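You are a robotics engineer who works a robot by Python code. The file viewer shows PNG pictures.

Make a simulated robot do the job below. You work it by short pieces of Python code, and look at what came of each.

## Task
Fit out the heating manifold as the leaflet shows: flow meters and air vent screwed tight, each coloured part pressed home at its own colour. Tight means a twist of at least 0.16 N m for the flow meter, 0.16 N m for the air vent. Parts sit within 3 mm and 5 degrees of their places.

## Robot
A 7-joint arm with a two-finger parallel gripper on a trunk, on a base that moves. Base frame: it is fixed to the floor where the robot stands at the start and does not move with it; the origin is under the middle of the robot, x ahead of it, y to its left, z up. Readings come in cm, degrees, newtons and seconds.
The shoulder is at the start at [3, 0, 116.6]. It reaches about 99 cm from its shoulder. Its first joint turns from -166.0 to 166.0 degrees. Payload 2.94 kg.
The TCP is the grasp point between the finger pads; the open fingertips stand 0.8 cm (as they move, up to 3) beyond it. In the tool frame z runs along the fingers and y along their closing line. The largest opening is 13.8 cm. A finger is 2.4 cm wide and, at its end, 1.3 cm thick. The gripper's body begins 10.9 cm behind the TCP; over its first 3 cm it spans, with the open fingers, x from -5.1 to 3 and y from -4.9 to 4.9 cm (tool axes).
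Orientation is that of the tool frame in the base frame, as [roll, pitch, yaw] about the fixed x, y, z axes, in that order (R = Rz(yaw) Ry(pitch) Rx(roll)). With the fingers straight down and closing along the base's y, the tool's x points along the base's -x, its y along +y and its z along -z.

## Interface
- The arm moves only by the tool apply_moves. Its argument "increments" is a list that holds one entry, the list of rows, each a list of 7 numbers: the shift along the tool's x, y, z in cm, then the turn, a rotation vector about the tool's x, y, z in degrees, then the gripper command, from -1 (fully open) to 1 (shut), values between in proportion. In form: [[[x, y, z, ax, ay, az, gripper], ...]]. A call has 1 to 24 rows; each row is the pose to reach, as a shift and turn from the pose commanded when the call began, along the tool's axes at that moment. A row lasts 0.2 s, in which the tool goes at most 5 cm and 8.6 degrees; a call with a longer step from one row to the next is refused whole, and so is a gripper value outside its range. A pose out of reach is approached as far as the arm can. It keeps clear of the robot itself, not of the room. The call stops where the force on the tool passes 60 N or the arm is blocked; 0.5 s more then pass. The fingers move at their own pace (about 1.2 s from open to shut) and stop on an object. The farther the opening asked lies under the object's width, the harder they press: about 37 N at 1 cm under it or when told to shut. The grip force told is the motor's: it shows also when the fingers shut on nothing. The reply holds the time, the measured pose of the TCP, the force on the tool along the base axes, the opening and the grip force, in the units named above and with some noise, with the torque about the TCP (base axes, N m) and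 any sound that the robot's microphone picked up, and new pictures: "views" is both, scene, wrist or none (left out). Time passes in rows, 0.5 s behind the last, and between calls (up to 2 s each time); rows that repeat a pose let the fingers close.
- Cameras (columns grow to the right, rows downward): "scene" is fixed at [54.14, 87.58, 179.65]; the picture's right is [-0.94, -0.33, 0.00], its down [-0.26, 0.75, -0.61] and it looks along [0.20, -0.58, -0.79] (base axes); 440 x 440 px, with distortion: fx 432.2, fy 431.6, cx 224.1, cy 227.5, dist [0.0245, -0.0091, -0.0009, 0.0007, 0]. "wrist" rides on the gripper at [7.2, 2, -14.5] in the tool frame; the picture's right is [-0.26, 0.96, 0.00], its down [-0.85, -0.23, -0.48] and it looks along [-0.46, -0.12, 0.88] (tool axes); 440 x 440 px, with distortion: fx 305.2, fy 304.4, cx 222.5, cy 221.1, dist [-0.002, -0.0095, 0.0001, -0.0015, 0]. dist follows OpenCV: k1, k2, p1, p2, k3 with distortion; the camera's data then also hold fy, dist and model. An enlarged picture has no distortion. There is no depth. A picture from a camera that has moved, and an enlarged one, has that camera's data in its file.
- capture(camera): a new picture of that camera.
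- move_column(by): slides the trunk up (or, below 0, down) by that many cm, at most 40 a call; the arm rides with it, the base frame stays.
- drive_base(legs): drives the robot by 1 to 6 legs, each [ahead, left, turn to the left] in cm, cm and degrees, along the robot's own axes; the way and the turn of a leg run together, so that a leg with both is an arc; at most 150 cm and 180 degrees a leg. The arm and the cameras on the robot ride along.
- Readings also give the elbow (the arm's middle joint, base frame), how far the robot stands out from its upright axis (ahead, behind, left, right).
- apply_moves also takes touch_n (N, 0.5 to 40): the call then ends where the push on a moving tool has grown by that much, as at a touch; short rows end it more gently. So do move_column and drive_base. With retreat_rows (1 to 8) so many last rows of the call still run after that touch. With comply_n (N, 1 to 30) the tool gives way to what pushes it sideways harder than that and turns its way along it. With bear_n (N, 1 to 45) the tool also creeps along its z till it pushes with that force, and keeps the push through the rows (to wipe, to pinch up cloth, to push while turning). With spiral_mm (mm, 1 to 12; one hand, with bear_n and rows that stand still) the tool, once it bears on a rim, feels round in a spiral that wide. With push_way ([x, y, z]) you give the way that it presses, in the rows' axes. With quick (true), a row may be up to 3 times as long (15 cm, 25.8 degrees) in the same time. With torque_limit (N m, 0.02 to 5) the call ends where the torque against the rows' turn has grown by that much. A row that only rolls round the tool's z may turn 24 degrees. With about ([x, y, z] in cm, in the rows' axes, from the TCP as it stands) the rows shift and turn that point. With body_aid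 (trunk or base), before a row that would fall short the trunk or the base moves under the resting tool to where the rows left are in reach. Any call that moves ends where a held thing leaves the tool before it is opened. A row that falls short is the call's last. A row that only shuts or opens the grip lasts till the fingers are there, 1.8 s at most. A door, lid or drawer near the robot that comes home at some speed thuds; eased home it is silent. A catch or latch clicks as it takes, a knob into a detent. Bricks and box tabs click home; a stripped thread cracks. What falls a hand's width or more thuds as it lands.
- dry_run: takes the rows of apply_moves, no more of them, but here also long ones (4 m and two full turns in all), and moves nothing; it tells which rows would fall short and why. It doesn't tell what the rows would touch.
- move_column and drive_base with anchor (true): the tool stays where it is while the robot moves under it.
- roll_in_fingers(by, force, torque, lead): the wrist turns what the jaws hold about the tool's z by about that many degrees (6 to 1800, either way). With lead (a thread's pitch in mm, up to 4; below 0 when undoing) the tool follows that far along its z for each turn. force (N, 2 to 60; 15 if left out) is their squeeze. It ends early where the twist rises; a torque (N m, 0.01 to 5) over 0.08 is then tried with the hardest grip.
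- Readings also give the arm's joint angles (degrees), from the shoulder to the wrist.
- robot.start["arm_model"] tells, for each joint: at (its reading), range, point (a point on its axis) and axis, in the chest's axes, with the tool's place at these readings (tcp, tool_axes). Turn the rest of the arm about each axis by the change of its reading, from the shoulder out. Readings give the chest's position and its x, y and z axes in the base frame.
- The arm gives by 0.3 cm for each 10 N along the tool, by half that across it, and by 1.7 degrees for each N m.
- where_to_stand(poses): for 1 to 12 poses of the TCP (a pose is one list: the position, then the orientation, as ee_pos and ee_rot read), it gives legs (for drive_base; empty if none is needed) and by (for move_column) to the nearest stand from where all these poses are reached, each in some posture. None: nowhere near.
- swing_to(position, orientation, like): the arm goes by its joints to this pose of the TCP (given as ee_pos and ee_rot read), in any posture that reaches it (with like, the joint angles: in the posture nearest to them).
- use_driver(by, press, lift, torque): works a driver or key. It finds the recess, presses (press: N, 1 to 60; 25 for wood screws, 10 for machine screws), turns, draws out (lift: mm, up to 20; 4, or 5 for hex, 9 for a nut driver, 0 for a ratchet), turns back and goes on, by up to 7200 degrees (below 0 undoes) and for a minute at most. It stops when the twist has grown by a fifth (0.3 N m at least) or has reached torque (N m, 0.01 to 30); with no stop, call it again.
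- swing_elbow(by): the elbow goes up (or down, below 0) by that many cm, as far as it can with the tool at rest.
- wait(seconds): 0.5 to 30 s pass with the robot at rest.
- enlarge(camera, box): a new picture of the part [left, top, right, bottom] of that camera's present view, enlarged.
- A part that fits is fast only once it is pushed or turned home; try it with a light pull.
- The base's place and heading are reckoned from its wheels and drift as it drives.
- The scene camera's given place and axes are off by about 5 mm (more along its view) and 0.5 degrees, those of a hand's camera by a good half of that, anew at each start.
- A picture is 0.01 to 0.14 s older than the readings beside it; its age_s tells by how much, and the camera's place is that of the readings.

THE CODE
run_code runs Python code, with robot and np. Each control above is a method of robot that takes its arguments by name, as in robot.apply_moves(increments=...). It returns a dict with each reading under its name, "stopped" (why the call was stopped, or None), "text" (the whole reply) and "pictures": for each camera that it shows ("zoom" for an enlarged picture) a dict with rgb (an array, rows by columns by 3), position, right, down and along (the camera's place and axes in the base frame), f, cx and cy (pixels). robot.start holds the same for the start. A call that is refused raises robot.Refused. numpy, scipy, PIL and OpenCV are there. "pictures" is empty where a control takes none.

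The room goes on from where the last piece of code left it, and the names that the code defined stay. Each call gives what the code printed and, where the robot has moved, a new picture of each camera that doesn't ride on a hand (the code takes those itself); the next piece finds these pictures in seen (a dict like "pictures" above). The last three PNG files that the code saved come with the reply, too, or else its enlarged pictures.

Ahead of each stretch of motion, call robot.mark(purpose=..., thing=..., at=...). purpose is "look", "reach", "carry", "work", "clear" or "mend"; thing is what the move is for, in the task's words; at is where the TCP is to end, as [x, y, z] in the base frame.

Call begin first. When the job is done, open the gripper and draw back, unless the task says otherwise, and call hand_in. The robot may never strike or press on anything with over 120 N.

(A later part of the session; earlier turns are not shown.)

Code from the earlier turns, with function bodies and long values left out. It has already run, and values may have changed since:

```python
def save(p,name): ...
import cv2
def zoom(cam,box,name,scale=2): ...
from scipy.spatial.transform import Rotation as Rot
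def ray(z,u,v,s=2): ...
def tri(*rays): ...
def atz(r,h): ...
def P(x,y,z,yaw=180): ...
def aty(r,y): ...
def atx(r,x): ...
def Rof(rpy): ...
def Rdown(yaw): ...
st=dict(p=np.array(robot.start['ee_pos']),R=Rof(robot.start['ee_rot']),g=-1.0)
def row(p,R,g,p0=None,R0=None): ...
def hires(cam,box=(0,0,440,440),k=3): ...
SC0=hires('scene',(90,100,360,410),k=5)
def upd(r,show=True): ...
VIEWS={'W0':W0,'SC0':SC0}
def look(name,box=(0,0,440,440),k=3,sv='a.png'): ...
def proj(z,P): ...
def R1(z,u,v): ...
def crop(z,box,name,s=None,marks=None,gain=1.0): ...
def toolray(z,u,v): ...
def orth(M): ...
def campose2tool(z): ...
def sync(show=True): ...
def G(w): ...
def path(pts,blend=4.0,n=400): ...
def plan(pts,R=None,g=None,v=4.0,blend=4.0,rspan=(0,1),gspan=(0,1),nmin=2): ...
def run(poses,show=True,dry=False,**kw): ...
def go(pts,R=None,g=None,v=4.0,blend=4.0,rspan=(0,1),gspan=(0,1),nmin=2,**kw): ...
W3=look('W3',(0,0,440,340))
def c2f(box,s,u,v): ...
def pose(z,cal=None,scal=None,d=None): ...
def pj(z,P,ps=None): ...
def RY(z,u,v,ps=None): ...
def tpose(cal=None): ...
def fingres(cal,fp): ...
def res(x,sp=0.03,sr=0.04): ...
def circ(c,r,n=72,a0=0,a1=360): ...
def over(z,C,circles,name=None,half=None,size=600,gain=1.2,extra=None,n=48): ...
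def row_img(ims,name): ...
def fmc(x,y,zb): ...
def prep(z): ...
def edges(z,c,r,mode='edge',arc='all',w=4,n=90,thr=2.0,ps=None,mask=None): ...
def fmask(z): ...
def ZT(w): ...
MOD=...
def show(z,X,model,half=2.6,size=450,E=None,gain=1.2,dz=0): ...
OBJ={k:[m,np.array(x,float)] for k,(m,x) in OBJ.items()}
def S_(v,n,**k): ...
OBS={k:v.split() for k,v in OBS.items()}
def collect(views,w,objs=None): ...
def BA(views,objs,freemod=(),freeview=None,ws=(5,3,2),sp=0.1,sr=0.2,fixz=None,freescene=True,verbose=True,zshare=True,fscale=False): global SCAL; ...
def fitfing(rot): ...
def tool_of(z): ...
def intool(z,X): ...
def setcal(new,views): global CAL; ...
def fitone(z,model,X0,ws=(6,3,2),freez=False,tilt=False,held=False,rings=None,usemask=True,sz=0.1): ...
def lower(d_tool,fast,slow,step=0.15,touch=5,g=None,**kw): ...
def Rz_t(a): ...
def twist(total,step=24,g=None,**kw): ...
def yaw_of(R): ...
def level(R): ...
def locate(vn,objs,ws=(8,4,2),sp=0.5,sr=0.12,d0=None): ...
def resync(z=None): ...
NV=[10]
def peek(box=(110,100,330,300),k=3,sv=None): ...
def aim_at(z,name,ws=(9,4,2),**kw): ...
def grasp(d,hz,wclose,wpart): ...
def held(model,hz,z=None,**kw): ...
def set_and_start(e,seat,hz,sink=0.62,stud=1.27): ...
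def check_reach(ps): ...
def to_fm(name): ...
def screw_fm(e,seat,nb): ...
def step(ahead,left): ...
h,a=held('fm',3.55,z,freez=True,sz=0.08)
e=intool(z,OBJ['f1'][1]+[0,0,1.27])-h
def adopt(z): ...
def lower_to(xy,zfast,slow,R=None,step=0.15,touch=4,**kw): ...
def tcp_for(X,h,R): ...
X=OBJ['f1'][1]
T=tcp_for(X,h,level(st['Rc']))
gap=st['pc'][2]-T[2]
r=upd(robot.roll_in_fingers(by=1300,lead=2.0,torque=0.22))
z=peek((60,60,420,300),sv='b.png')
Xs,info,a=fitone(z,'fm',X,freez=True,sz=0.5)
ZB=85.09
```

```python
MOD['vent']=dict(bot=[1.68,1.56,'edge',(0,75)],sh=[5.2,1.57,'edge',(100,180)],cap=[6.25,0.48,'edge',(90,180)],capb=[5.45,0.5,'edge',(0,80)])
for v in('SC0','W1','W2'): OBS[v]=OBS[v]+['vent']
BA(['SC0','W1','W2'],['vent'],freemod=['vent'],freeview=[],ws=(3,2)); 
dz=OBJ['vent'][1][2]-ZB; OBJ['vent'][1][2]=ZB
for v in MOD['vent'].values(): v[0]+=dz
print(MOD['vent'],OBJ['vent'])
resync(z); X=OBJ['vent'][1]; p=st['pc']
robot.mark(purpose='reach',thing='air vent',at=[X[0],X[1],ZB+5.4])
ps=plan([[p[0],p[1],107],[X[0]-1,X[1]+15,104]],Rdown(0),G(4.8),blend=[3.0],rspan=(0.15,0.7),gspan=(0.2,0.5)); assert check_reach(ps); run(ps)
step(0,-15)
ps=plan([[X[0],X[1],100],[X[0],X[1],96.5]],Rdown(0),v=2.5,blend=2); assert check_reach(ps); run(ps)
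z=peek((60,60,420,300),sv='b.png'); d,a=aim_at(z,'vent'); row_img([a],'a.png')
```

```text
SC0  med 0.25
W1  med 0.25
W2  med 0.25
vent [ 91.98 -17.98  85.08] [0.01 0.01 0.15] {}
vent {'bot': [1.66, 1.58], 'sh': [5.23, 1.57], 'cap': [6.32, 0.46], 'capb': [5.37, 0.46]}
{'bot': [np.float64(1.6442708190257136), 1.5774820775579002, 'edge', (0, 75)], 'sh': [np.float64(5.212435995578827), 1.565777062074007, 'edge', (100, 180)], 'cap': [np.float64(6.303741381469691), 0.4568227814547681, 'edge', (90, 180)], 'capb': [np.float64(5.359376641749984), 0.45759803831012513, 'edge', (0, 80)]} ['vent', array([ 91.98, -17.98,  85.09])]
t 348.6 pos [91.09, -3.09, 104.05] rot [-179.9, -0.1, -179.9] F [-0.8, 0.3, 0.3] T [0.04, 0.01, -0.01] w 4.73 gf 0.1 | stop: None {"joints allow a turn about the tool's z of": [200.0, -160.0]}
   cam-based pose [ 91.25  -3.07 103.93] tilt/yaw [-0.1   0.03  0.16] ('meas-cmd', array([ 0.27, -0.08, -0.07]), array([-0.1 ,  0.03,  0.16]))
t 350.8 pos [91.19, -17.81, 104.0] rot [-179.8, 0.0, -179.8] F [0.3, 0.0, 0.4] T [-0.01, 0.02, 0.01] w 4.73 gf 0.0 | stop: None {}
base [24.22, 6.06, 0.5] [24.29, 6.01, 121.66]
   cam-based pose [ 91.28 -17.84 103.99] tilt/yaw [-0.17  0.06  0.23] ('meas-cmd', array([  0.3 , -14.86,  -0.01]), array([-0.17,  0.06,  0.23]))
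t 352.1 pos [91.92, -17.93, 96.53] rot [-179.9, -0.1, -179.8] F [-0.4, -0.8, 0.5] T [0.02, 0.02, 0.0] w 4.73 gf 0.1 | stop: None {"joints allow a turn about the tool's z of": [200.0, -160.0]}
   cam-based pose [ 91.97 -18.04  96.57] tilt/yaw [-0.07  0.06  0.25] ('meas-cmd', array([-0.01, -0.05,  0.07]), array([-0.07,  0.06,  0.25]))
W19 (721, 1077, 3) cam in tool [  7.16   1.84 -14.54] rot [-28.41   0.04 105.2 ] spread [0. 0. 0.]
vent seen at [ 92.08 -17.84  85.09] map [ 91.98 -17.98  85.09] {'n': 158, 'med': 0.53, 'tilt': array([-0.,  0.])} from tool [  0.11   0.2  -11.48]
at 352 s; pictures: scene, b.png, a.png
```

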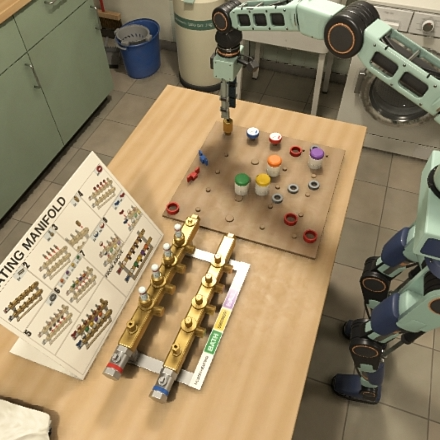

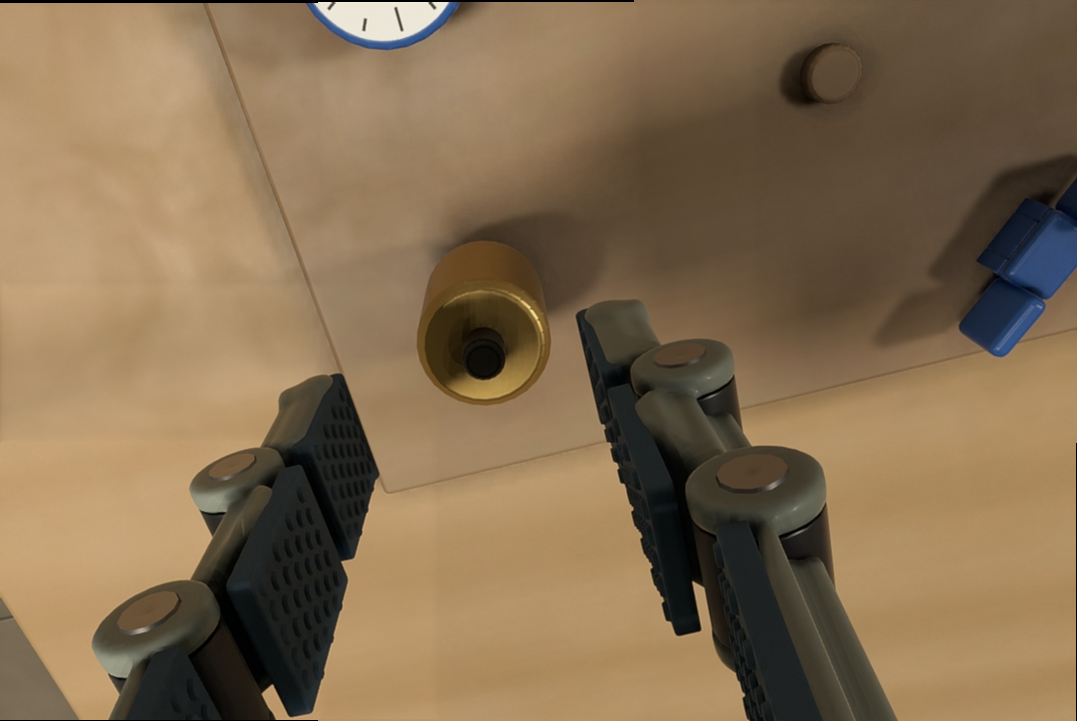

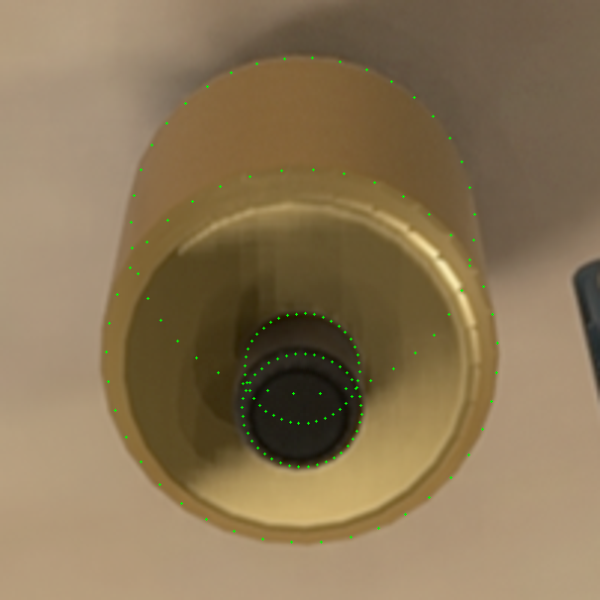

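```python
OBS['W19']=['vent']; W19=z; z['d']=np.array([-0.1,-0.14,0,0,0,0.])
BA(['SC0','W1','W2','W19'],['vent'],freemod=['vent'],freeview=['W19'],ws=(3,2),sp=0.3,sr=0.08)
dz=OBJ['vent'][1][2]-ZB; OBJ['vent'][1][2]=ZB
for v in MOD['vent'].values(): v[0]+=dz
d=OBJ['vent'][1]-tool_of(z)[0]; print(d); adopt(z)
tgt=OBJ['vent'][1]+[0,0,5.4]
def grasp_at(tgt,R,wclose,wpart,v=2.0):
    ps=plan([[tgt[0],tgt[1],(tgt[2]+st['pc'][2])/2],tgt],R,v=v,nmin=3,blend=1.5,rspan=(0,0.6))
    ps+=[(np.array(tgt),R,max(st['g'],G(wpart+0.6))),(np.array(tgt),R,G(wclose))]
    return run(ps)
r=grasp_at(tgt,Rdown(0),2.0,3.2)
z=peek(sv='b.png'); h,a=held('vent',5.4,z,freez=True,sz=0.08); row_img([a],'a.png')
```

```text
SC0  med 0.25
W1  med 0.25
W2  med 0.25
W19 [-0.03 -0.14 -0.18  0.   -0.    0.  ] med 0.17
vent [ 91.98 -17.98  85.09] [0.01 0.01 0.15] {}
vent {'bot': [1.65, 1.58], 'sh': [5.19, 1.58], 'cap': [6.3, 0.47], 'capb': [5.38, 0.47]}
[  0.04   0.2  -11.31]
t 354.1 pos [91.99, -17.8, 90.53] rot [-179.9, 0.0, 179.7] F [0.2, -0.8, 0.1] T [0.02, 0.05, 0.0] w 3.18 gf 36.8 | stop: None {'mean force': [0.0, 0.08, 0.33], "joints allow a turn about the tool's z of": [200.0, -160.0]}
   cam-based pose [ 92.04 -17.74  90.68] tilt/yaw [-0.14  0.01 -0.17] ('meas-cmd', array([0.06, 0.25, 0.19]), array([-0.14,  0.01, -0.17]))
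W20 (599, 658, 3) cam in tool [  7.15   2.02 -14.65] rot [-28.38  -0.04 105.12] spread [0. 0. 0.]
held [-0.04  0.    5.46] {'n': 129, 'med': 0.49, 'tilt': array([-0., -0.])}
at 354 s; pictures: scene, b.png, a.png
```

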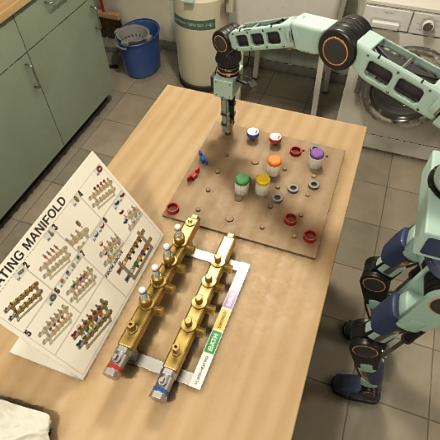

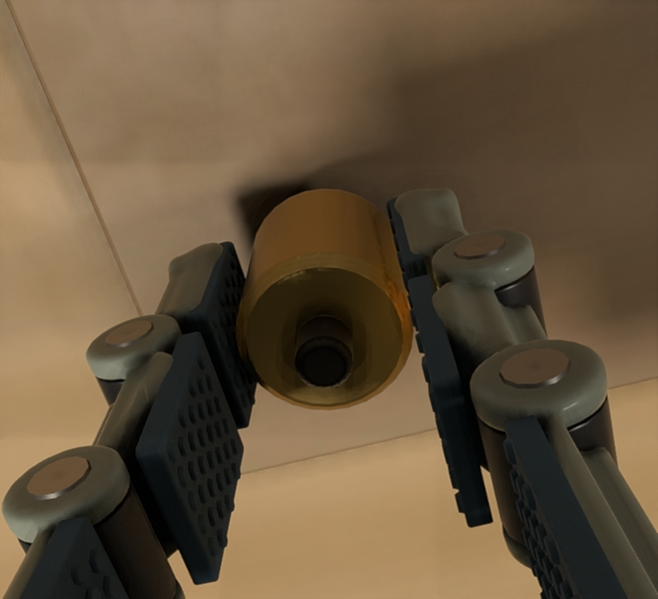

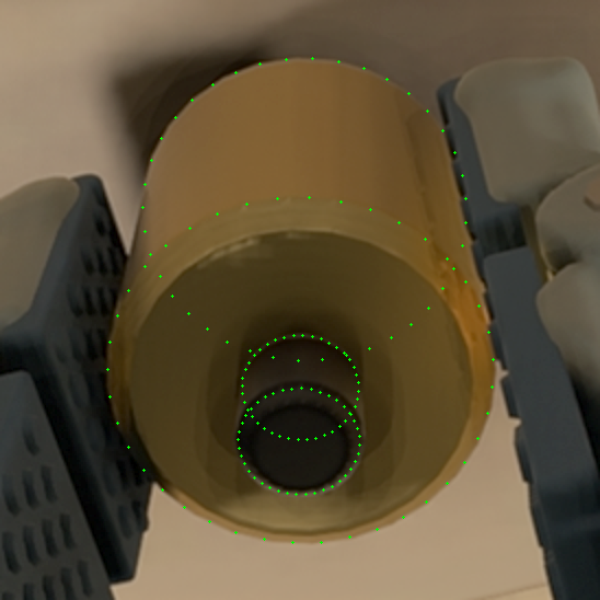

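```python
hv=h.copy(); hv[2]=5.44; X=OBJ['vseat'][1]; p=st['pc']
robot.mark(purpose='carry',thing='air vent',at=[X[0],X[1],X[2]+6])
ps=plan([[p[0],p[1],101],[X[0],X[1]-16,105.5]],Rdown(0),blend=[7]); assert check_reach(ps); run(ps)
step(0,16)
ps=plan([[X[0],X[1],104],[X[0],X[1],102.8]],Rdown(0),v=2); assert check_reach(ps); run(ps)
z=peek((60,60,440,300),sv='b.png')
row_img([S_(z['name'],'vseat'),S_(z['name'],'F4',half=3.5)],'a.png')
```

```text
t 357.2 pos [86.29, 10.84, 105.54] rot [179.9, 0.2, 179.8] F [-0.9, -0.2, -1.5] T [0.01, 0.0, 0.0] w 3.18 gf 37.2 | stop: None {"joints allow a turn about the tool's z of": [190.0, -200.0]}
   cam-based pose [ 86.36  10.84 105.65] tilt/yaw [ 0.17 -0.1  -0.25] ('meas-cmd', array([0.17, 0.19, 0.15]), array([ 0.17, -0.1 , -0.25]))
t 359.3 pos [86.32, 26.72, 105.65] rot [179.9, 0.2, 179.8] F [-0.9, -0.7, -0.9] T [0.04, 0.06, 0.02] w 3.18 gf 37.3 | stop: None {}
base [24.38, 22.01, 0.4] [24.2, 21.96, 121.7]
   cam-based pose [ 86.34  26.78 105.65] tilt/yaw [ 0.29 -0.02 -0.19] ('meas-cmd', array([ 0.15, 16.13,  0.15]), array([ 0.29, -0.02, -0.19]))
t 360.2 pos [86.05, 26.67, 102.78] rot [179.9, 0.2, 179.9] F [0.2, 0.2, -1.7] T [0.0, -0.02, -0.04] w 3.18 gf 37.1 | stop: None {"joints allow a turn about the tool's z of": [200.0, -210.0]}
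   cam-based pose [ 86.18  26.63 102.74] tilt/yaw [ 0.17 -0.09 -0.26] ('meas-cmd', array([-0.01, -0.02, -0.06]), array([ 0.17, -0.09, -0.26]))
W21 (722, 1137, 3) cam in tool [  7.03   1.92 -14.48] rot [-28.25   0.04 105.41] spread [0. 0. 0.]
at 360 s; pictures: scene, b.png, a.png
```

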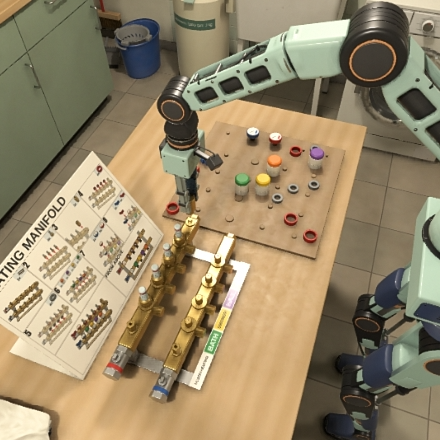

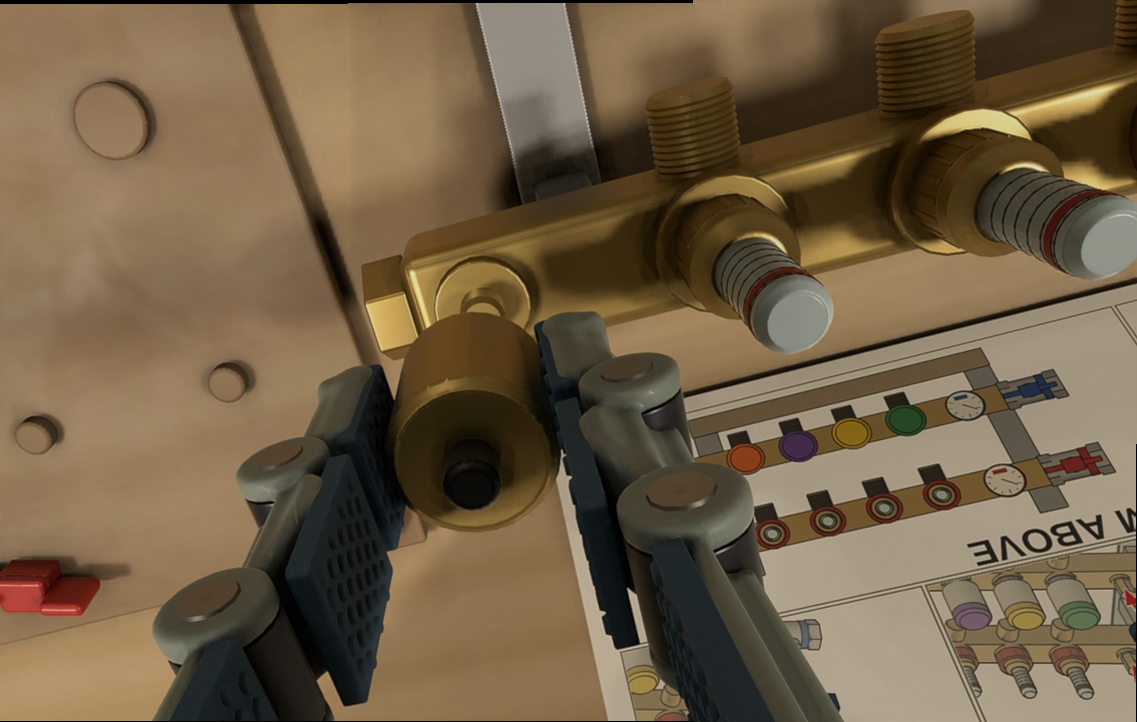

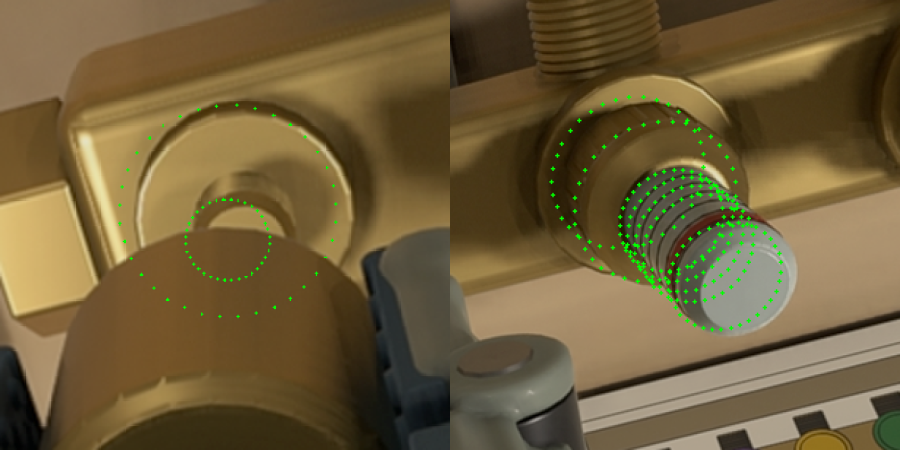

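```python
MOD['vseat']['fl'][3]=(0,100); MOD['vseat']['top'][3]=(0,50)
locate(z['name'],'F4 F3 vseat',ws=(7,4,2),d0=[-0.1,-0.2,0,0,0,0]); h,a=held('vent',5.44,z,freez=True,sz=0.05)
Xv,info,b=fitone(z,'vseat',OBJ['vseat'][1],ws=(3,2)); print(Xv,info,OBJ['vseat'])
print('to go',intool(z,OBJ['vseat'][1]+[0,0,1.0])-h)
row_img([a,b,cv2.resize(S_(z['name'],'F4',half=3.5),(600,600))],'a.png')
```

```text
W21 [-0.12 -0.17 -0.08 -0.04 -0.05 -0.1 ] med 0.24
  tool by sight [ 86.06  26.46 102.67] tilt [ 0.13 -0.13] yaw -0.36
held [-0.06  0.01  5.49] {'n': 136, 'med': 0.43, 'tilt': array([-0., -0.])}
[86.17 26.65 93.59] {'n': 67, 'med': 0.61, 'tilt': array([0., 0.])} ['vseat', array([86.19, 26.65, 93.59])]
to go [-0.05  0.17  2.59]
at 360 s; pictures: a.png
```

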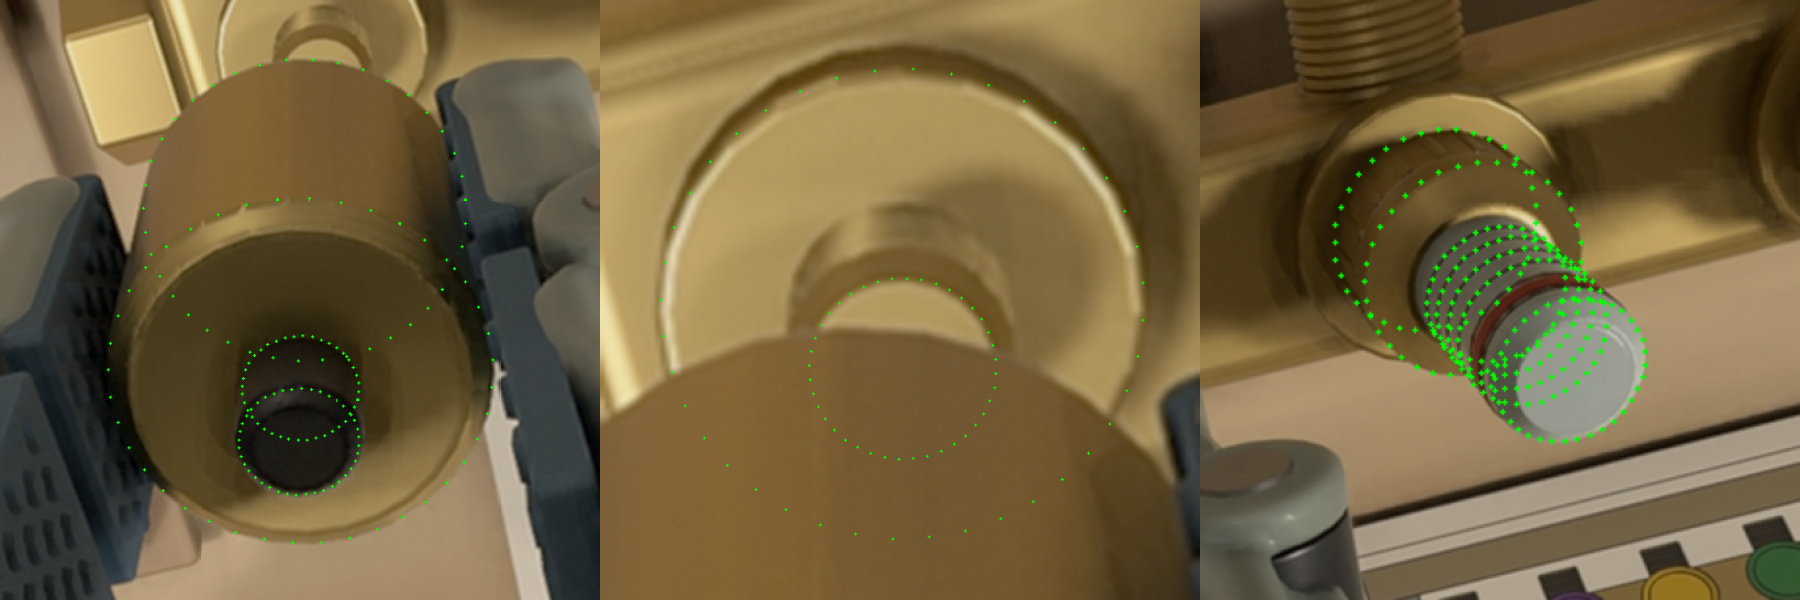

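```python
adopt(z); h=np.array([-0.04,0.0,5.45]); X=OBJ['vseat'][1]; T=tcp_for(X,h,level(st['Rc']))
r=lower_to(T,T[2]+1.15,1.2); gap=st['pc'][2]-T[2]; print('gap',gap)
z=peek((60,60,440,300),sv='b.png'); locate(z['name'],'F4 F3',d0=[-0.1,-0.15,0,0,0,0]); p,R=tool_of(z); h2,a=held('vent',5.45,z,freez=True,sz=0.05); print('vent base',p+R@h,p+R@h2,X)
```

```text
t 363.1 pos [86.14, 26.8, 99.49] rot [-179.7, 0.1, 179.8] F [-1.2, 0.0, 0.0] T [0.02, 0.02, -0.01] w 3.18 gf 37.0 | stop: stopped in row 12: the force on the tool changed by as much as was asked; the commanded pose now lies on the row's line, as far along as the tool got {"joints allow a turn about the tool's z of": [200.0, -210.0], 'stopped in row 12': "the force on the tool changed by as much as was asked; the commanded pose now lies on the row's line, as far along as the tool got"}
   cam-based pose [86.24 26.82 99.4 ] tilt/yaw [-0.23 -0.23 -0.28] ('meas-cmd', array([0.09, 0.17, 0.41]), array([-0.23, -0.23,  0.09]))
gap 0.4045516062754757
W22 (722, 1137, 3) cam in tool [  7.13   1.97 -14.39] rot [-28.49   0.1  105.33] spread [0. 0. 0.]
W22 [-0.09 -0.18 -0.03 -0.12  0.06 -0.13] med 0.23
  tool by sight [86.15 26.64 99.37] tilt [-0.35 -0.18] yaw -0.41
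held [-0.06 -0.01  5.49] {'n': 135, 'med': 0.48, 'tilt': array([ 0., -0.])}
vent base [86.2  26.6  93.92] [86.22 26.6  93.88] [86.19 26.65 93.59]
at 363 s; pictures: scene, b.png
```

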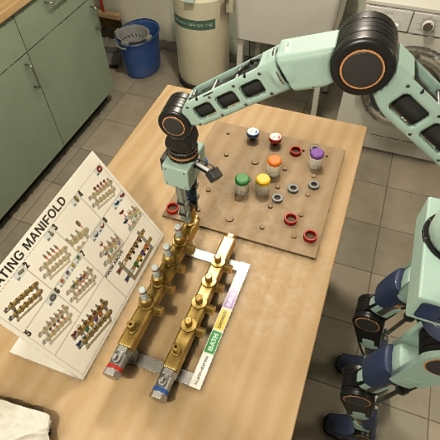

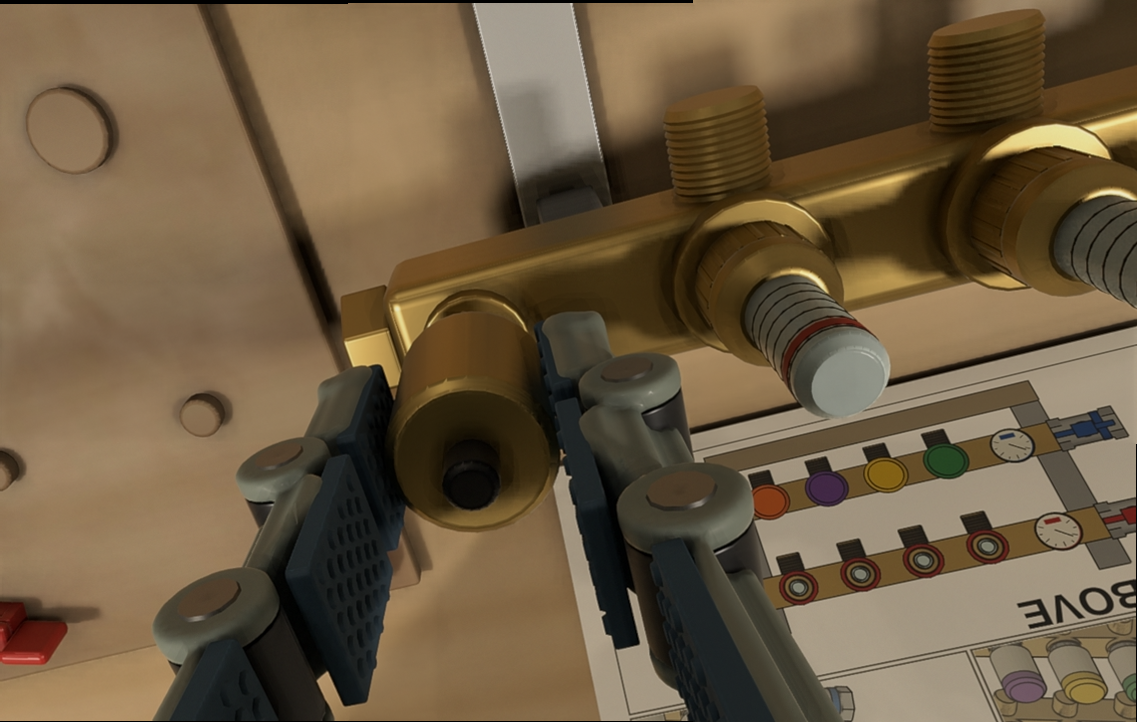

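```python
robot.mark(purpose='work',thing='air vent',at=[X[0],X[1],99.0])
z0=p[2]
r=twist(160,step=20,bear_n=5,torque_limit=0.12)
z=peek((0,60,440,340),sv='b.png'); locate(z['name'],'F4 rr1 a4',d0=[-0.1,-0.15,0,0,0,0]); p,R=tool_of(z); h2,a=held('vent',5.45,z,freez=True,sz=0.05); print('vent base',p+R@h,p+R@h2,X, z0-p[2])
```

```text
t 365.1 pos [86.4, 26.96, 99.34] rot [180.0, -0.1, 19.8] F [3.8, 0.4, 3.8] T [0.25, 0.02, 0.03] w 3.18 gf 36.4 | stop: None {"joints allow a turn about the tool's z of": [40.0, -360.0]}
   cam-based pose [86.5  26.75 99.54] tilt/yaw [  -0.11    0.17 -160.23] ('meas-cmd', array([0.35, 0.1 , 0.1 ]), array([ 0.16, -0.12,  0.13]))
W23 (842, 1317, 3) cam in tool [  7.21   2.22 -14.71] rot [-28.34  -0.12 105.28] spread [0. 0. 0.]
W23 [-0.22 -0.1  -0.2  -0.06  0.07 -0.07] med 0.23
  tool by sight [86.28 26.65 99.34] tilt [ 0.1  -0.05] yaw -160.3
held [-0.03  0.01  5.46] {'n': 129, 'med': 0.45, 'tilt': array([-0., -0.])}
vent base [86.25 26.64 93.89] [86.25 26.64 93.89] [86.19 26.65 93.59] 0.029760062766456485
at 365 s; pictures: scene, b.png
```

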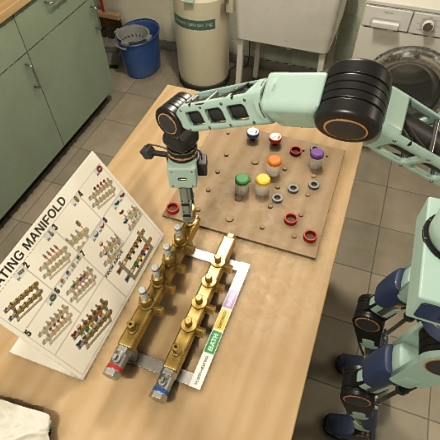

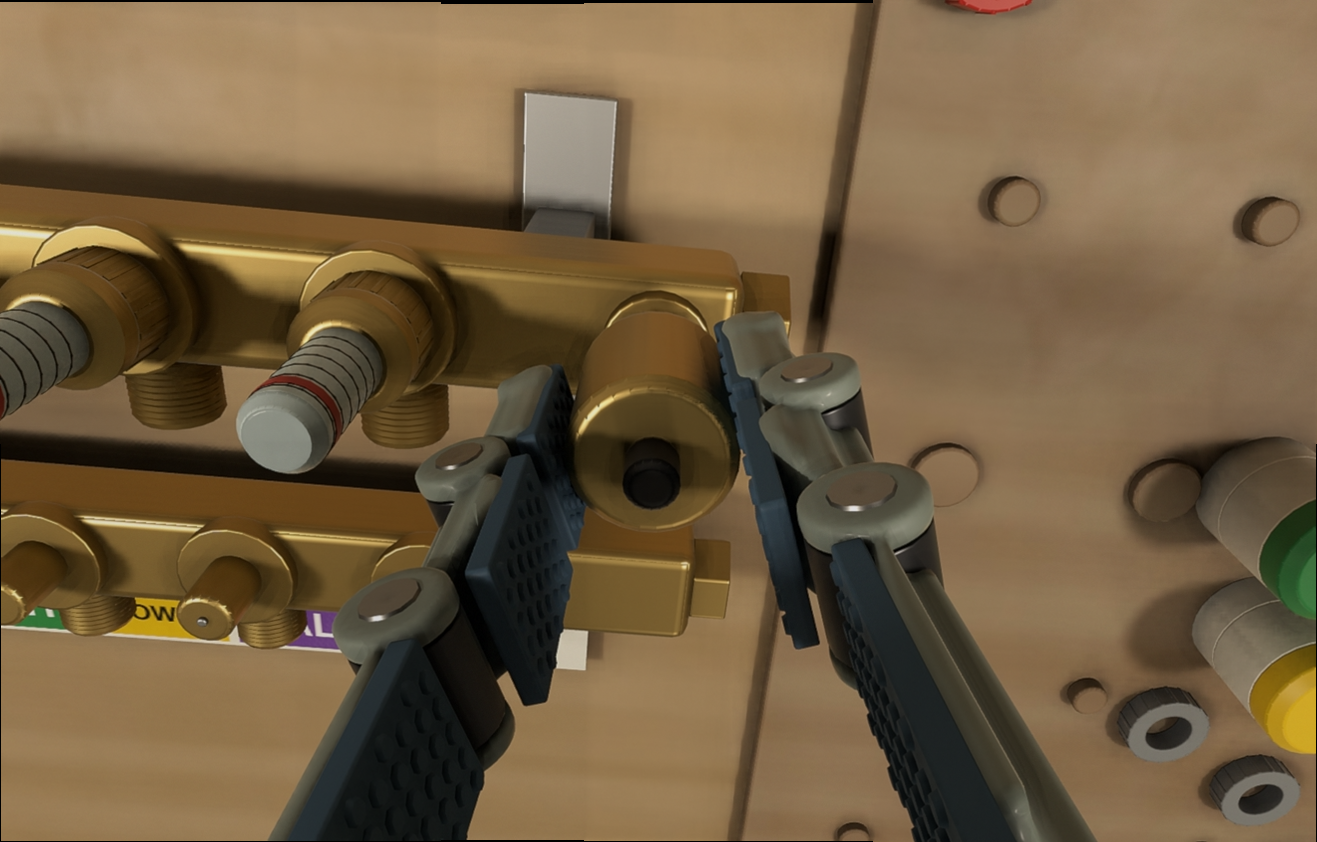

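```python
r=upd(robot.roll_in_fingers(by=1400,lead=1.5,torque=0.22)); sync()
z=peek((0,60,440,340),sv='b.png'); locate(z['name'],'F4',d0=[-0.1,-0.15,0,0,0,0])
Xs,info,a=fitone(z,'vent',X,freez=True,sz=0.5); print(Xs,info,X)
Z=hires('scene',(150,175,238,263),k=5); save(Z,'a.png')
```

```text
t 428.7 pos [86.27, 26.73, 99.0] rot [-179.8, 0.2, 64.2] F [0.7, 0.1, -1.0] T [0.03, -0.02, -0.01] w 4.78 gf 0.1 | stop: the twist at the wrist rose to the torque asked for {'mean force': [0.04, -0.02, -0.03], 'fingers rolled': 871.0, 'strokes': 7}
   cam-based pose [86.28 26.81 99.16] tilt/yaw [  -0.19   -0.3  -115.74] ('meas-cmd', array([ 0.13,  0.16, -0.38]), array([-0.05,  0.36, 44.62]))
W24 (842, 1317, 3) cam in tool [  7.3    1.93 -14.65] rot [-28.47   0.03 105.19] spread [0. 0. 0.]
W24 [-0.08 -0.26 -0.21 -0.05 -0.06  0.  ] med 0.2
  tool by sight [86.2  26.55 98.95] tilt [-0.23  0.24] yaw -115.74
[86.27 26.66 93.56] {'n': 151, 'med': 0.27, 'tilt': array([0., 0.])} [86.19 26.65 93.59]
at 429 s; pictures: scene, b.png, a.png
```

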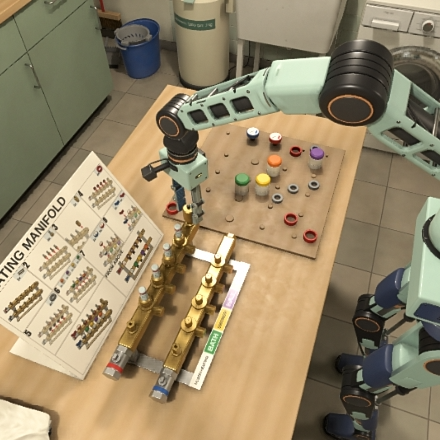

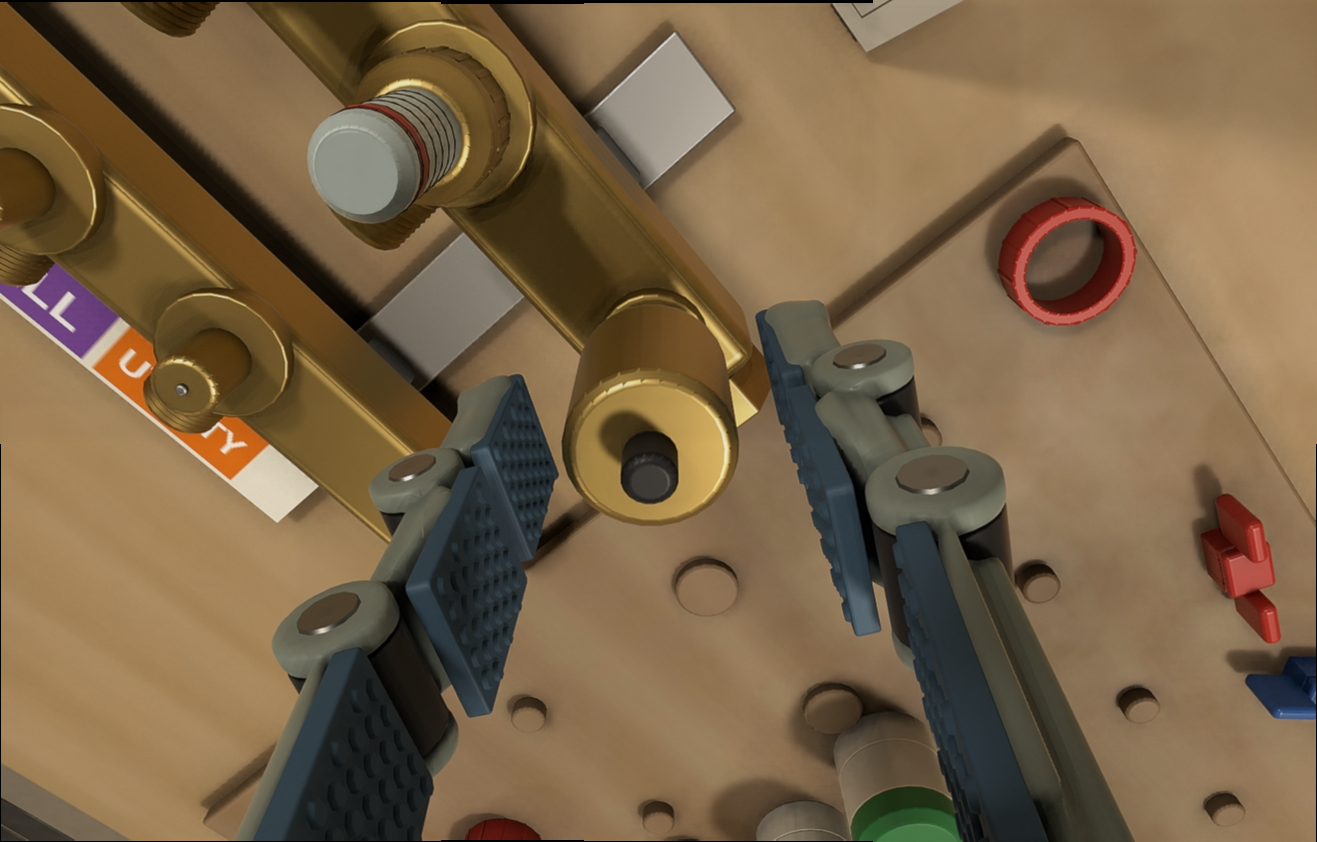

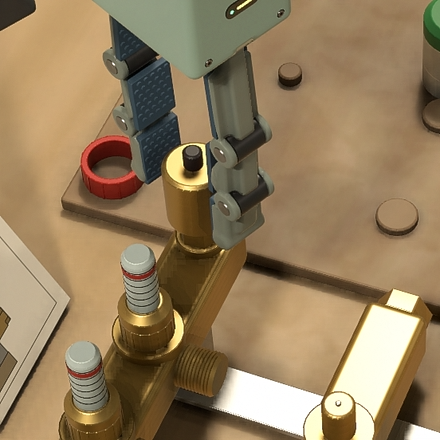

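```python
resync(z); OBJ['V']=['vent',OBJ['vseat'][1].copy()]
for n in('fm1','fm2','fm3','fm4','vent'): OBJ.pop(n)
for v in OBS: OBS[v]=[n for n in OBS[v] if n in OBJ]
sp1=atz(RY(SC0,1067,250),85.55); sp2=atz(RY(SC0,1184,277),85.55); print(sp1,sp2)
W14,W17,W18,W15,W24=[VIEWS[k] for k in('W14','W17','W18','W15','W24')]
pr,e1=tri(RY(SC0,202.5,1119),RY(W14,1042,212),RY(W17,762,274),RY(W15,995,647)); pb,e2=tri(RY(SC0,429,1232),RY(W18,1030,207)); print('pockets',pr,e1,pb,e2)
hr,e3=tri(RY(SC0,125,1281),RY(W17,1066,186)); print('red stem',hr,e3,'blue stem',atz(RY(SC0,361,1396),hr[2]-3.52))
hR,e4=tri(RY(SC0,519,375),RY(W24,1247,573)); hB,e5=tri(RY(SC0,566,286),RY(W3,218,763)); print('handles',hR,e4,hB,e5)
OBST={}
for x,r_ in((60.85,.75),(69.8,.75),(79.3,1.2),(88.9,.75)):
    for y in(-8,0,8,16): OBST['peg%d_%d'%(x,y)]=(x,y,r_,85,85.6)
OBST['sp1']=(sp1[0],sp1[1],.4,85,85.65); OBST['sp2']=(sp2[0],sp2[1],.4,85,85.65)
DIM=dict(red=(1.82,1.42),grey=(1.62,0.98),th=(2.0,3.35),act=(2.1,5.36))
for n,(m,X) in OBJ.items():
    if m in DIM: OBST[n]=(X[0],X[1],DIM[m][0],X[2],X[2]+DIM[m][1])
for k in '1234':
    X=OBJ['f'+k][1]; OBST['Fn'+k]=(X[0],X[1],1.35,X[2],X[2]+2.3); OBST['Ft'+k]=(X[0],X[1],.83,X[2],X[2]+6.05); OBST['fl'+k]=(X[0],X[1],1.8,90,X[2]); OBST['fo'+k]=(X[0]-3,X[1],1.3,90,92.8)
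    X=OBJ['a'+k][1]; OBST['as'+k]=(X[0],X[1],.8,X[2],X[2]+2.3); OBST['afl'+k]=(X[0],X[1],1.8,86,X[2]); OBST['ao'+k]=(X[0]-3,X[1],1.3,86,89.3)
X=OBJ['V'][1]; OBST['V']=(X[0],X[1],1.6,X[2],X[2]+5.4); OBST['Vc']=(X[0],X[1],.5,X[2],X[2]+6.35)
for y in np.arange(25,69,1.5):
    OBST['bar%d'%(y*10)]=(86.29+0.0125*(y-33.1),y,1.75,84,93.25)
    if y>26: OBST['barb%d'%(y*10)]=(76.28+0.0125*(y-33.2),y,1.75,84,89.7)
OBST['pr']=(pr[0],pr[1],1.0,90,pr[2]); OBST['pb']=(pb[0],pb[1],1.0,86,pb[2]); OBST['hR']=(hR[0],hR[1],3,85,87.6); OBST['hB']=(hB[0],hB[1],3,85,87.6)
OBST['sr']=(hr[0],hr[1],.7,90,hr[2]); OBST['sb']=(hr[0]-10,hr[1]+.12,.7,86,hr[2]-3.5)
def handpts(w):
    zt=ZT(w); P=[]
    prof=[(zt,0,1.3,1.2),(zt-1,0,1.5,1.2),(zt-2,0,1.7,1.2),(zt-3,0,2.0,1.36),(zt-3.8,0,2.28,1.36),(zt-4.6,0,2.1,1.36),(zt-6,0,2.1,1.2),(zt-7.75,0,2.4,1.36),(zt-9,0,2.3,1.3),(zt-11,0,2.3,1.3)]
    for sg in(-1,1):
        for zz,y0,y1,hx in prof:
            for y in np.linspace(y0,y1,3):
                for x in np.linspace(-hx,hx,5): P.append([x,sg*(w/2+y),zz])
    for x in np.linspace(-5.1,3,5):
        for y in np.linspace(-4.9,4.9,5): P+=[[x,y,-10.9],[x,y,-16],[x*1.1,y*1.1,-24]]
    for x in(5,8,11):
        for y in(-1.5,2,5.5): P+=[[x,y,-12.3],[x,y,-18]]
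    return np.array(P)
def clearance(p,R,w,skip=(),part=None):
    P=handpts(w)
    if part is not None:  # (radius, bottom z in tool, top z in tool)
        P=np.vstack([P,circ([0,0,part[1]],part[0],12),circ([0,0,part[2]],part[0],12)])
    P=P@R.T+p; ns=[n for n in OBST if n not in skip]; O=np.array([OBST[n] for n in ns])
    dh=np.linalg.norm(P[:,None,:2]-O[None,:,:2],axis=2)-O[None,:,2]; dv=P[:,None,2]-O[None,:,4]
    D=np.where((dh>0)&(dv>0),np.hypot(dh,dv),np.maximum(dh,dv)).min(0); i=D.argmin(); best=(float(D[i]),ns[i])
    # leaflet: a slanted plane from x=94.2 at the table to 103.8 at z 113
    nrm=np.array([-28,0,9.6]); nrm/=np.linalg.norm(nrm); dp=(P-[94.2,0,84.4])@nrm; dy=27-P[:,1]; dzz=P[:,2]-114
    dl=np.max([dp,dy,dzz],0).min()
    return best if best[0]<dl else (float(dl),'leaflet')
def pathclear(ps,skip=(),part=None,w=None,show=True):
    prev=(st['pc'],st['Rc'],st['g']); res_=[]
    for i,(p,R,g) in enumerate(ps):
        for u in(0.34,0.67,1):
            ww=w if w is not None else (1-(prev[2]+(g-prev[2])*u))*6.9
            res_.append((*clearance(prev[0]+(p-prev[0])*u,R if u>0.5 else prev[1],ww,skip,part),i))
        prev=(p,R,g)
    m=min(res_); 
    if show: print('rows',len(ps),'least clearance %.2f to %s at row %d'%m)
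    return m[0]
def yawscan(X,hz,w,skip,yaws=range(-105,106,15)):
    return ' '.join('%d:%.1f'%(y,clearance(np.array(X)+[0,0,hz],Rdown(y),w,skip)[0]) for y in yaws)
for n in('rr1','rr2','rr3','rr4'): print(n,yawscan(OBJ[n][1],3.35,4.8,[n]))
for n in('g1','g2','g3','g4'): print(n,yawscan(OBJ[n][1],3.25,4.4,[n]))
for n in('green','yellow','purple','orange'): print(n,yawscan(OBJ[n][1],5.2,5.4,[n]))
bars=[n for n in OBST if n.startswith(('bar','fo','ao','fl','afl'))]
for k in '41': print('f'+k,yawscan(OBJ['f'+k][1],3.35,4.6,bars+['Fn'+k,'Ft'+k]))
```

```text
[ 66.46 -18.02  85.55] [ 58.95 -18.07  85.55]
pockets [86.56 57.62 95.73] [0.01, 0.04, 0.02, 0.04] [76.55 57.74 92.28] [0.03, 0.03]
red stem [86.65 64.63 94.73] [0.04, 0.04] blue stem [76.58 64.66 91.21]
handles [94.96  4.18 85.91] [0.1, 0.1] [94.52 -2.44 87.43] [0.08, 0.08]
rr1 -105:-0.6 -90:-1.2 -75:0.9 -60:1.9 -45:1.4 -30:1.2 -15:0.8 0:2.3 15:2.5 30:1.8 45:3.3 60:3.1 75:2.8 90:2.4 105:2.4
rr2 -105:0.7 -90:0.1 -75:-0.2 -60:-0.0 -45:-0.1 -30:-0.2 -15:0.2 0:0.9 15:1.5 30:1.3 45:0.6 60:0.7 75:0.7 90:0.1 105:-0.2
rr3 -105:1.6 -90:1.0 -75:0.3 -60:-0.1 -45:-0.1 -30:-0.1 -15:-0.1 0:0.3 15:1.0 30:1.1 45:0.9 60:1.4 75:1.6 90:1.0 105:0.3
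rr4 -105:0.2 -90:-0.1 -75:-0.1 -60:-0.1 -45:0.2 -30:1.0 -15:1.7 0:2.4 15:2.4 30:1.8 45:1.6 60:1.1 75:0.2 90:-0.1 105:-0.1
g1 -105:-1.1 -90:-1.3 -75:-0.3 -60:0.6 -45:-0.1 -30:-0.2 -15:-0.2 0:-0.2 15:-0.0 30:0.1 45:-1.0 60:-1.2 75:-1.1 90:-1.3 105:-0.3
g2 -105:0.1 -90:0.1 -75:0.2 -60:-0.0 -45:0.7 -30:0.9 -15:0.7 0:1.0 15:1.8 30:1.7 45:0.8 60:0.2 75:0.1 90:0.1 105:0.2
g3 -105:1.6 -90:1.3 -75:1.0 -60:1.2 -45:0.4 -30:-0.2 -15:-0.2 0:-0.2 15:-0.2 30:-0.2 45:0.2 60:1.0 75:1.6 90:1.3 105:1.0
g4 -105:0.5 -90:-0.1 -75:-0.3 -60:-0.2 -45:-0.2 -30:0.6 -15:-0.2 0:-0.4 15:-0.2 30:-0.4 45:0.2 60:0.4 75:0.5 90:-0.1 105:-0.3
green -105:-0.1 -90:-0.6 -75:-0.5 -60:-0.6 -45:-0.3 -30:0.5 -15:1.6 0:1.8 15:1.8 30:1.8 45:1.8 60:1.1 75:-0.1 90:-0.6 105:-0.5
yellow -105:-0.1 -90:-0.6 -75:-0.5 -60:-0.6 -45:-0.3 -30:0.5 -15:1.6 0:1.7 15:1.6 30:1.5 45:1.3 60:1.1 75:-0.1 90:-0.6 105:-0.5
purple -105:1.9 -90:1.9 -75:2.4 -60:2.2 -45:2.0 -30:2.0 -15:1.5 0:1.5 15:1.5 30:1.4 45:1.7 60:1.9 75:1.9 90:1.9 105:2.4
orange -105:2.0 -90:1.8 -75:1.8 -60:1.8 -45:1.8 -30:1.7 -15:1.7 0:1.7 15:1.6 30:2.3 45:2.3 60:2.2 75:2.0 90:1.8 105:1.8
f4 -105:3.3 -90:3.9 -75:3.3 -60:2.6 -45:1.5 -30:0.5 -15:0.1 0:0.3 15:0.1 30:0.6 45:1.7 60:2.7 75:3.3 90:3.9 105:3.3
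f1 -105:3.3 -90:3.9 -75:3.3 -60:2.6 -45:1.7 -30:0.8 -15:0.4 0:0.6 15:0.4 30:0.9 45:1.8 60:2.7 75:3.3 90:3.9 105:3.3
at 429 s; pictures: none, as the robot has not moved
```

```python
def peek(box=(110,100,330,300),k=3,sv=None,free=True):
    n='W%d'%NV[0]; NV[0]+=1; z=look(n,box,k,sv); z['name']=n; pose(z)
    z['d']=np.r_[(st['pc']-z['pt']) if free else DRIFT,0,0,0]; return z
DRIFT=np.array([-0.1,-0.17,-0.08])
def planlong(pts,yaw,g=None,v=4.0,blend=4.0,rspan=(0,1),gspan=(0,1)):
    ps=plan(pts,Rdown(yaw),g,v,blend,rspan,gspan); prev=(st['pc'],st['Rc'])
    for p,R,_ in ps:
        assert np.linalg.norm(p-prev[0])<=4.98,'step %.2f'%np.linalg.norm(p-prev[0])
        assert np.degrees(Rot.from_matrix(prev[1].T@R).magnitude())<=8.58,'turn %.2f'%np.degrees(Rot.from_matrix(prev[1].T@R).magnitude())
        prev=(p,R)
    return ps
X=OBJ['rr1'][1]; p=st['pc']
ps=planlong([[p[0],p[1],105.5],[X[0]-1.5,X[1]-0.5,104],[X[0],X[1],98],[X[0],X[1],91.5]],0,G(5.0),blend=[2,4,2],rspan=(0.05,0.85),gspan=(0.2,0.5))
pathclear(ps,skip=['V']); pathclear(ps); check_reach(ps)
```

```text
rows 24 least clearance 1.84 to Vc at row 0
rows 24 least clearance 0.74 to V at row 0
at 429 s; pictures: scene
```

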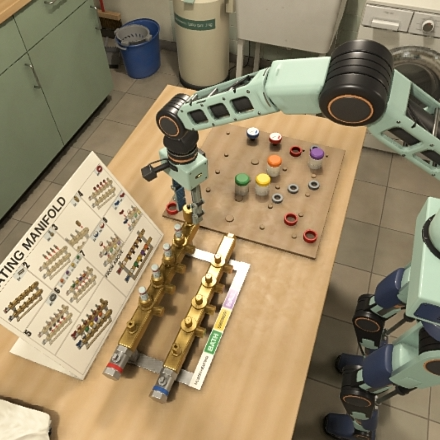

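```python
robot.mark(purpose='reach',thing='red ring',at=[X[0],X[1],ZB+3.35])
run(ps)
z=peek(sv='b.png'); d,a=aim_at(z,'rr1',freez=True,sz=0.08); row_img([a],'a.png')
```

```text
t 433.8 pos [95.66, 18.64, 91.47] rot [179.7, -0.2, 180.0] F [0.0, 0.1, -0.1] T [-0.04, 0.0, 0.0] w 4.97 gf 0.1 | stop: None {"joints allow a turn about the tool's z of": [190.0, -180.0]}
   cam-based pose [95.74 18.54 91.65] tilt/yaw [0.24 0.22 0.06] ('meas-cmd', array([0.16, 0.14, 0.15]), array([0.24, 0.22, 0.06]))
W25 (599, 658, 3) cam in tool [  7.12   1.87 -14.69] rot [-28.38  -0.06 105.19] spread [0. 0. 0.]
rr1 seen at [95.56 18.39 84.9 ] map [95.57 18.4  85.09] {'n': 167, 'med': 0.73, 'tilt': array([0., 0.])} from tool [-0.01 -0.01 -6.6 ]
at 434 s; pictures: scene, b.png, a.png
```

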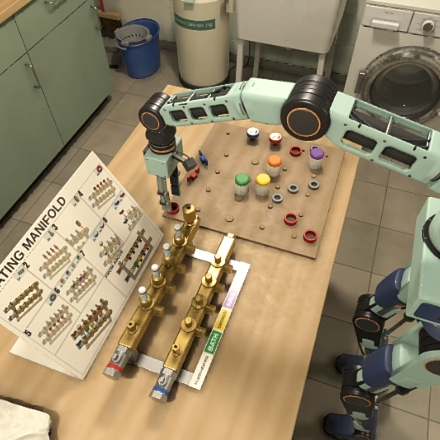

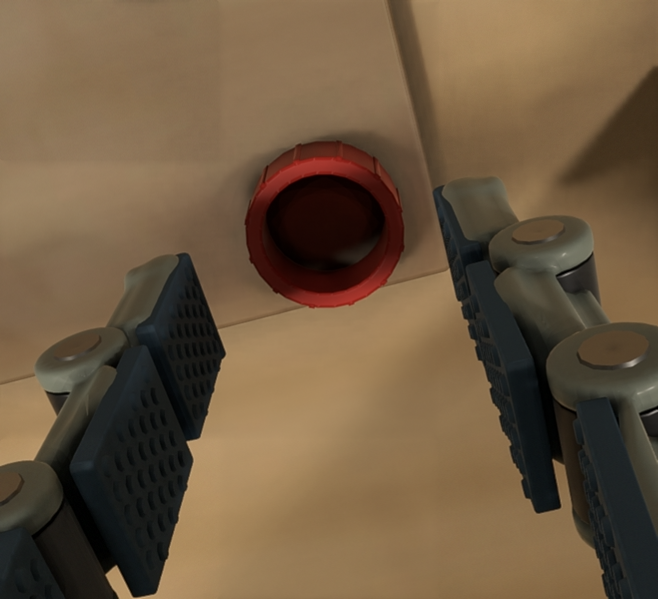

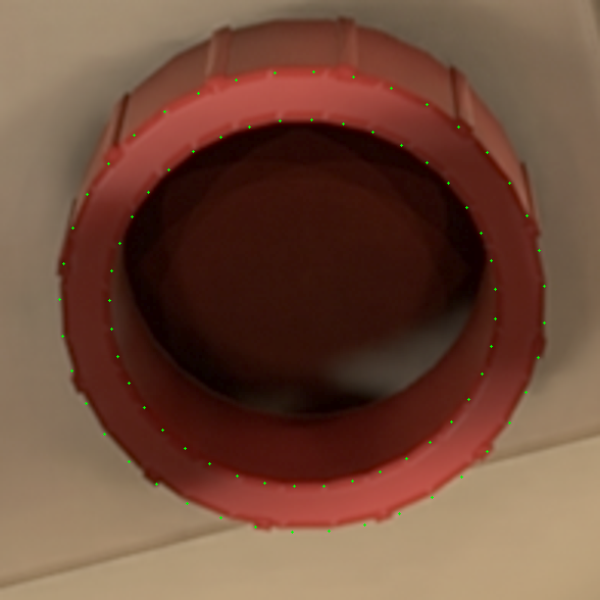

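```python
MOD['red']['o'][1]=1.775; MOD['red']['i'][1]=1.42
d,a=aim_at(z,'rr1')
tgt=st['pc']+d+[0,0,3.35]
r=grasp_at(tgt,Rdown(0),2.4,3.6); assert 3.3<r['width']<3.8
OBST.pop('rr1')
X=OBJ['f1'][1]; p=st['pc']
ps=planlong([[p[0],p[1],100],[90.5,26,106],[X[0],X[1],106],[X[0],X[1],104.2]],60,blend=[5,5,1.2],rspan=(0.2,0.9))
pathclear(ps[2:],part=(1.82,3.35,1.9),w=3.6) if False else None
pathclear(ps,part=(1.82,3.35,1.9),w=3.6); check_reach(ps)
```

```text
rr1 seen at [95.49 18.41 85.09] map [95.57 18.4  85.09] {'n': 166, 'med': 0.7, 'tilt': array([0., 0.])} from tool [-0.08  0.01 -6.41]
t 435.7 pos [95.58, 18.67, 88.62] rot [179.7, -0.2, 180.0] F [0.8, 0.1, -0.4] T [0.01, -0.02, -0.04] w 3.58 gf 37.0 | stop: None {'mean force': [0.25, 0.08, -0.3], "joints allow a turn about the tool's z of": [190.0, -180.0]}
   cam-based pose [95.58 18.59 88.55] tilt/yaw [0.08 0.23 0.12] ('meas-cmd', array([0.08, 0.17, 0.11]), array([0.08, 0.23, 0.12]))
rows 16 least clearance 1.65 to Ft1 at row 15
at 436 s; pictures: scene
```

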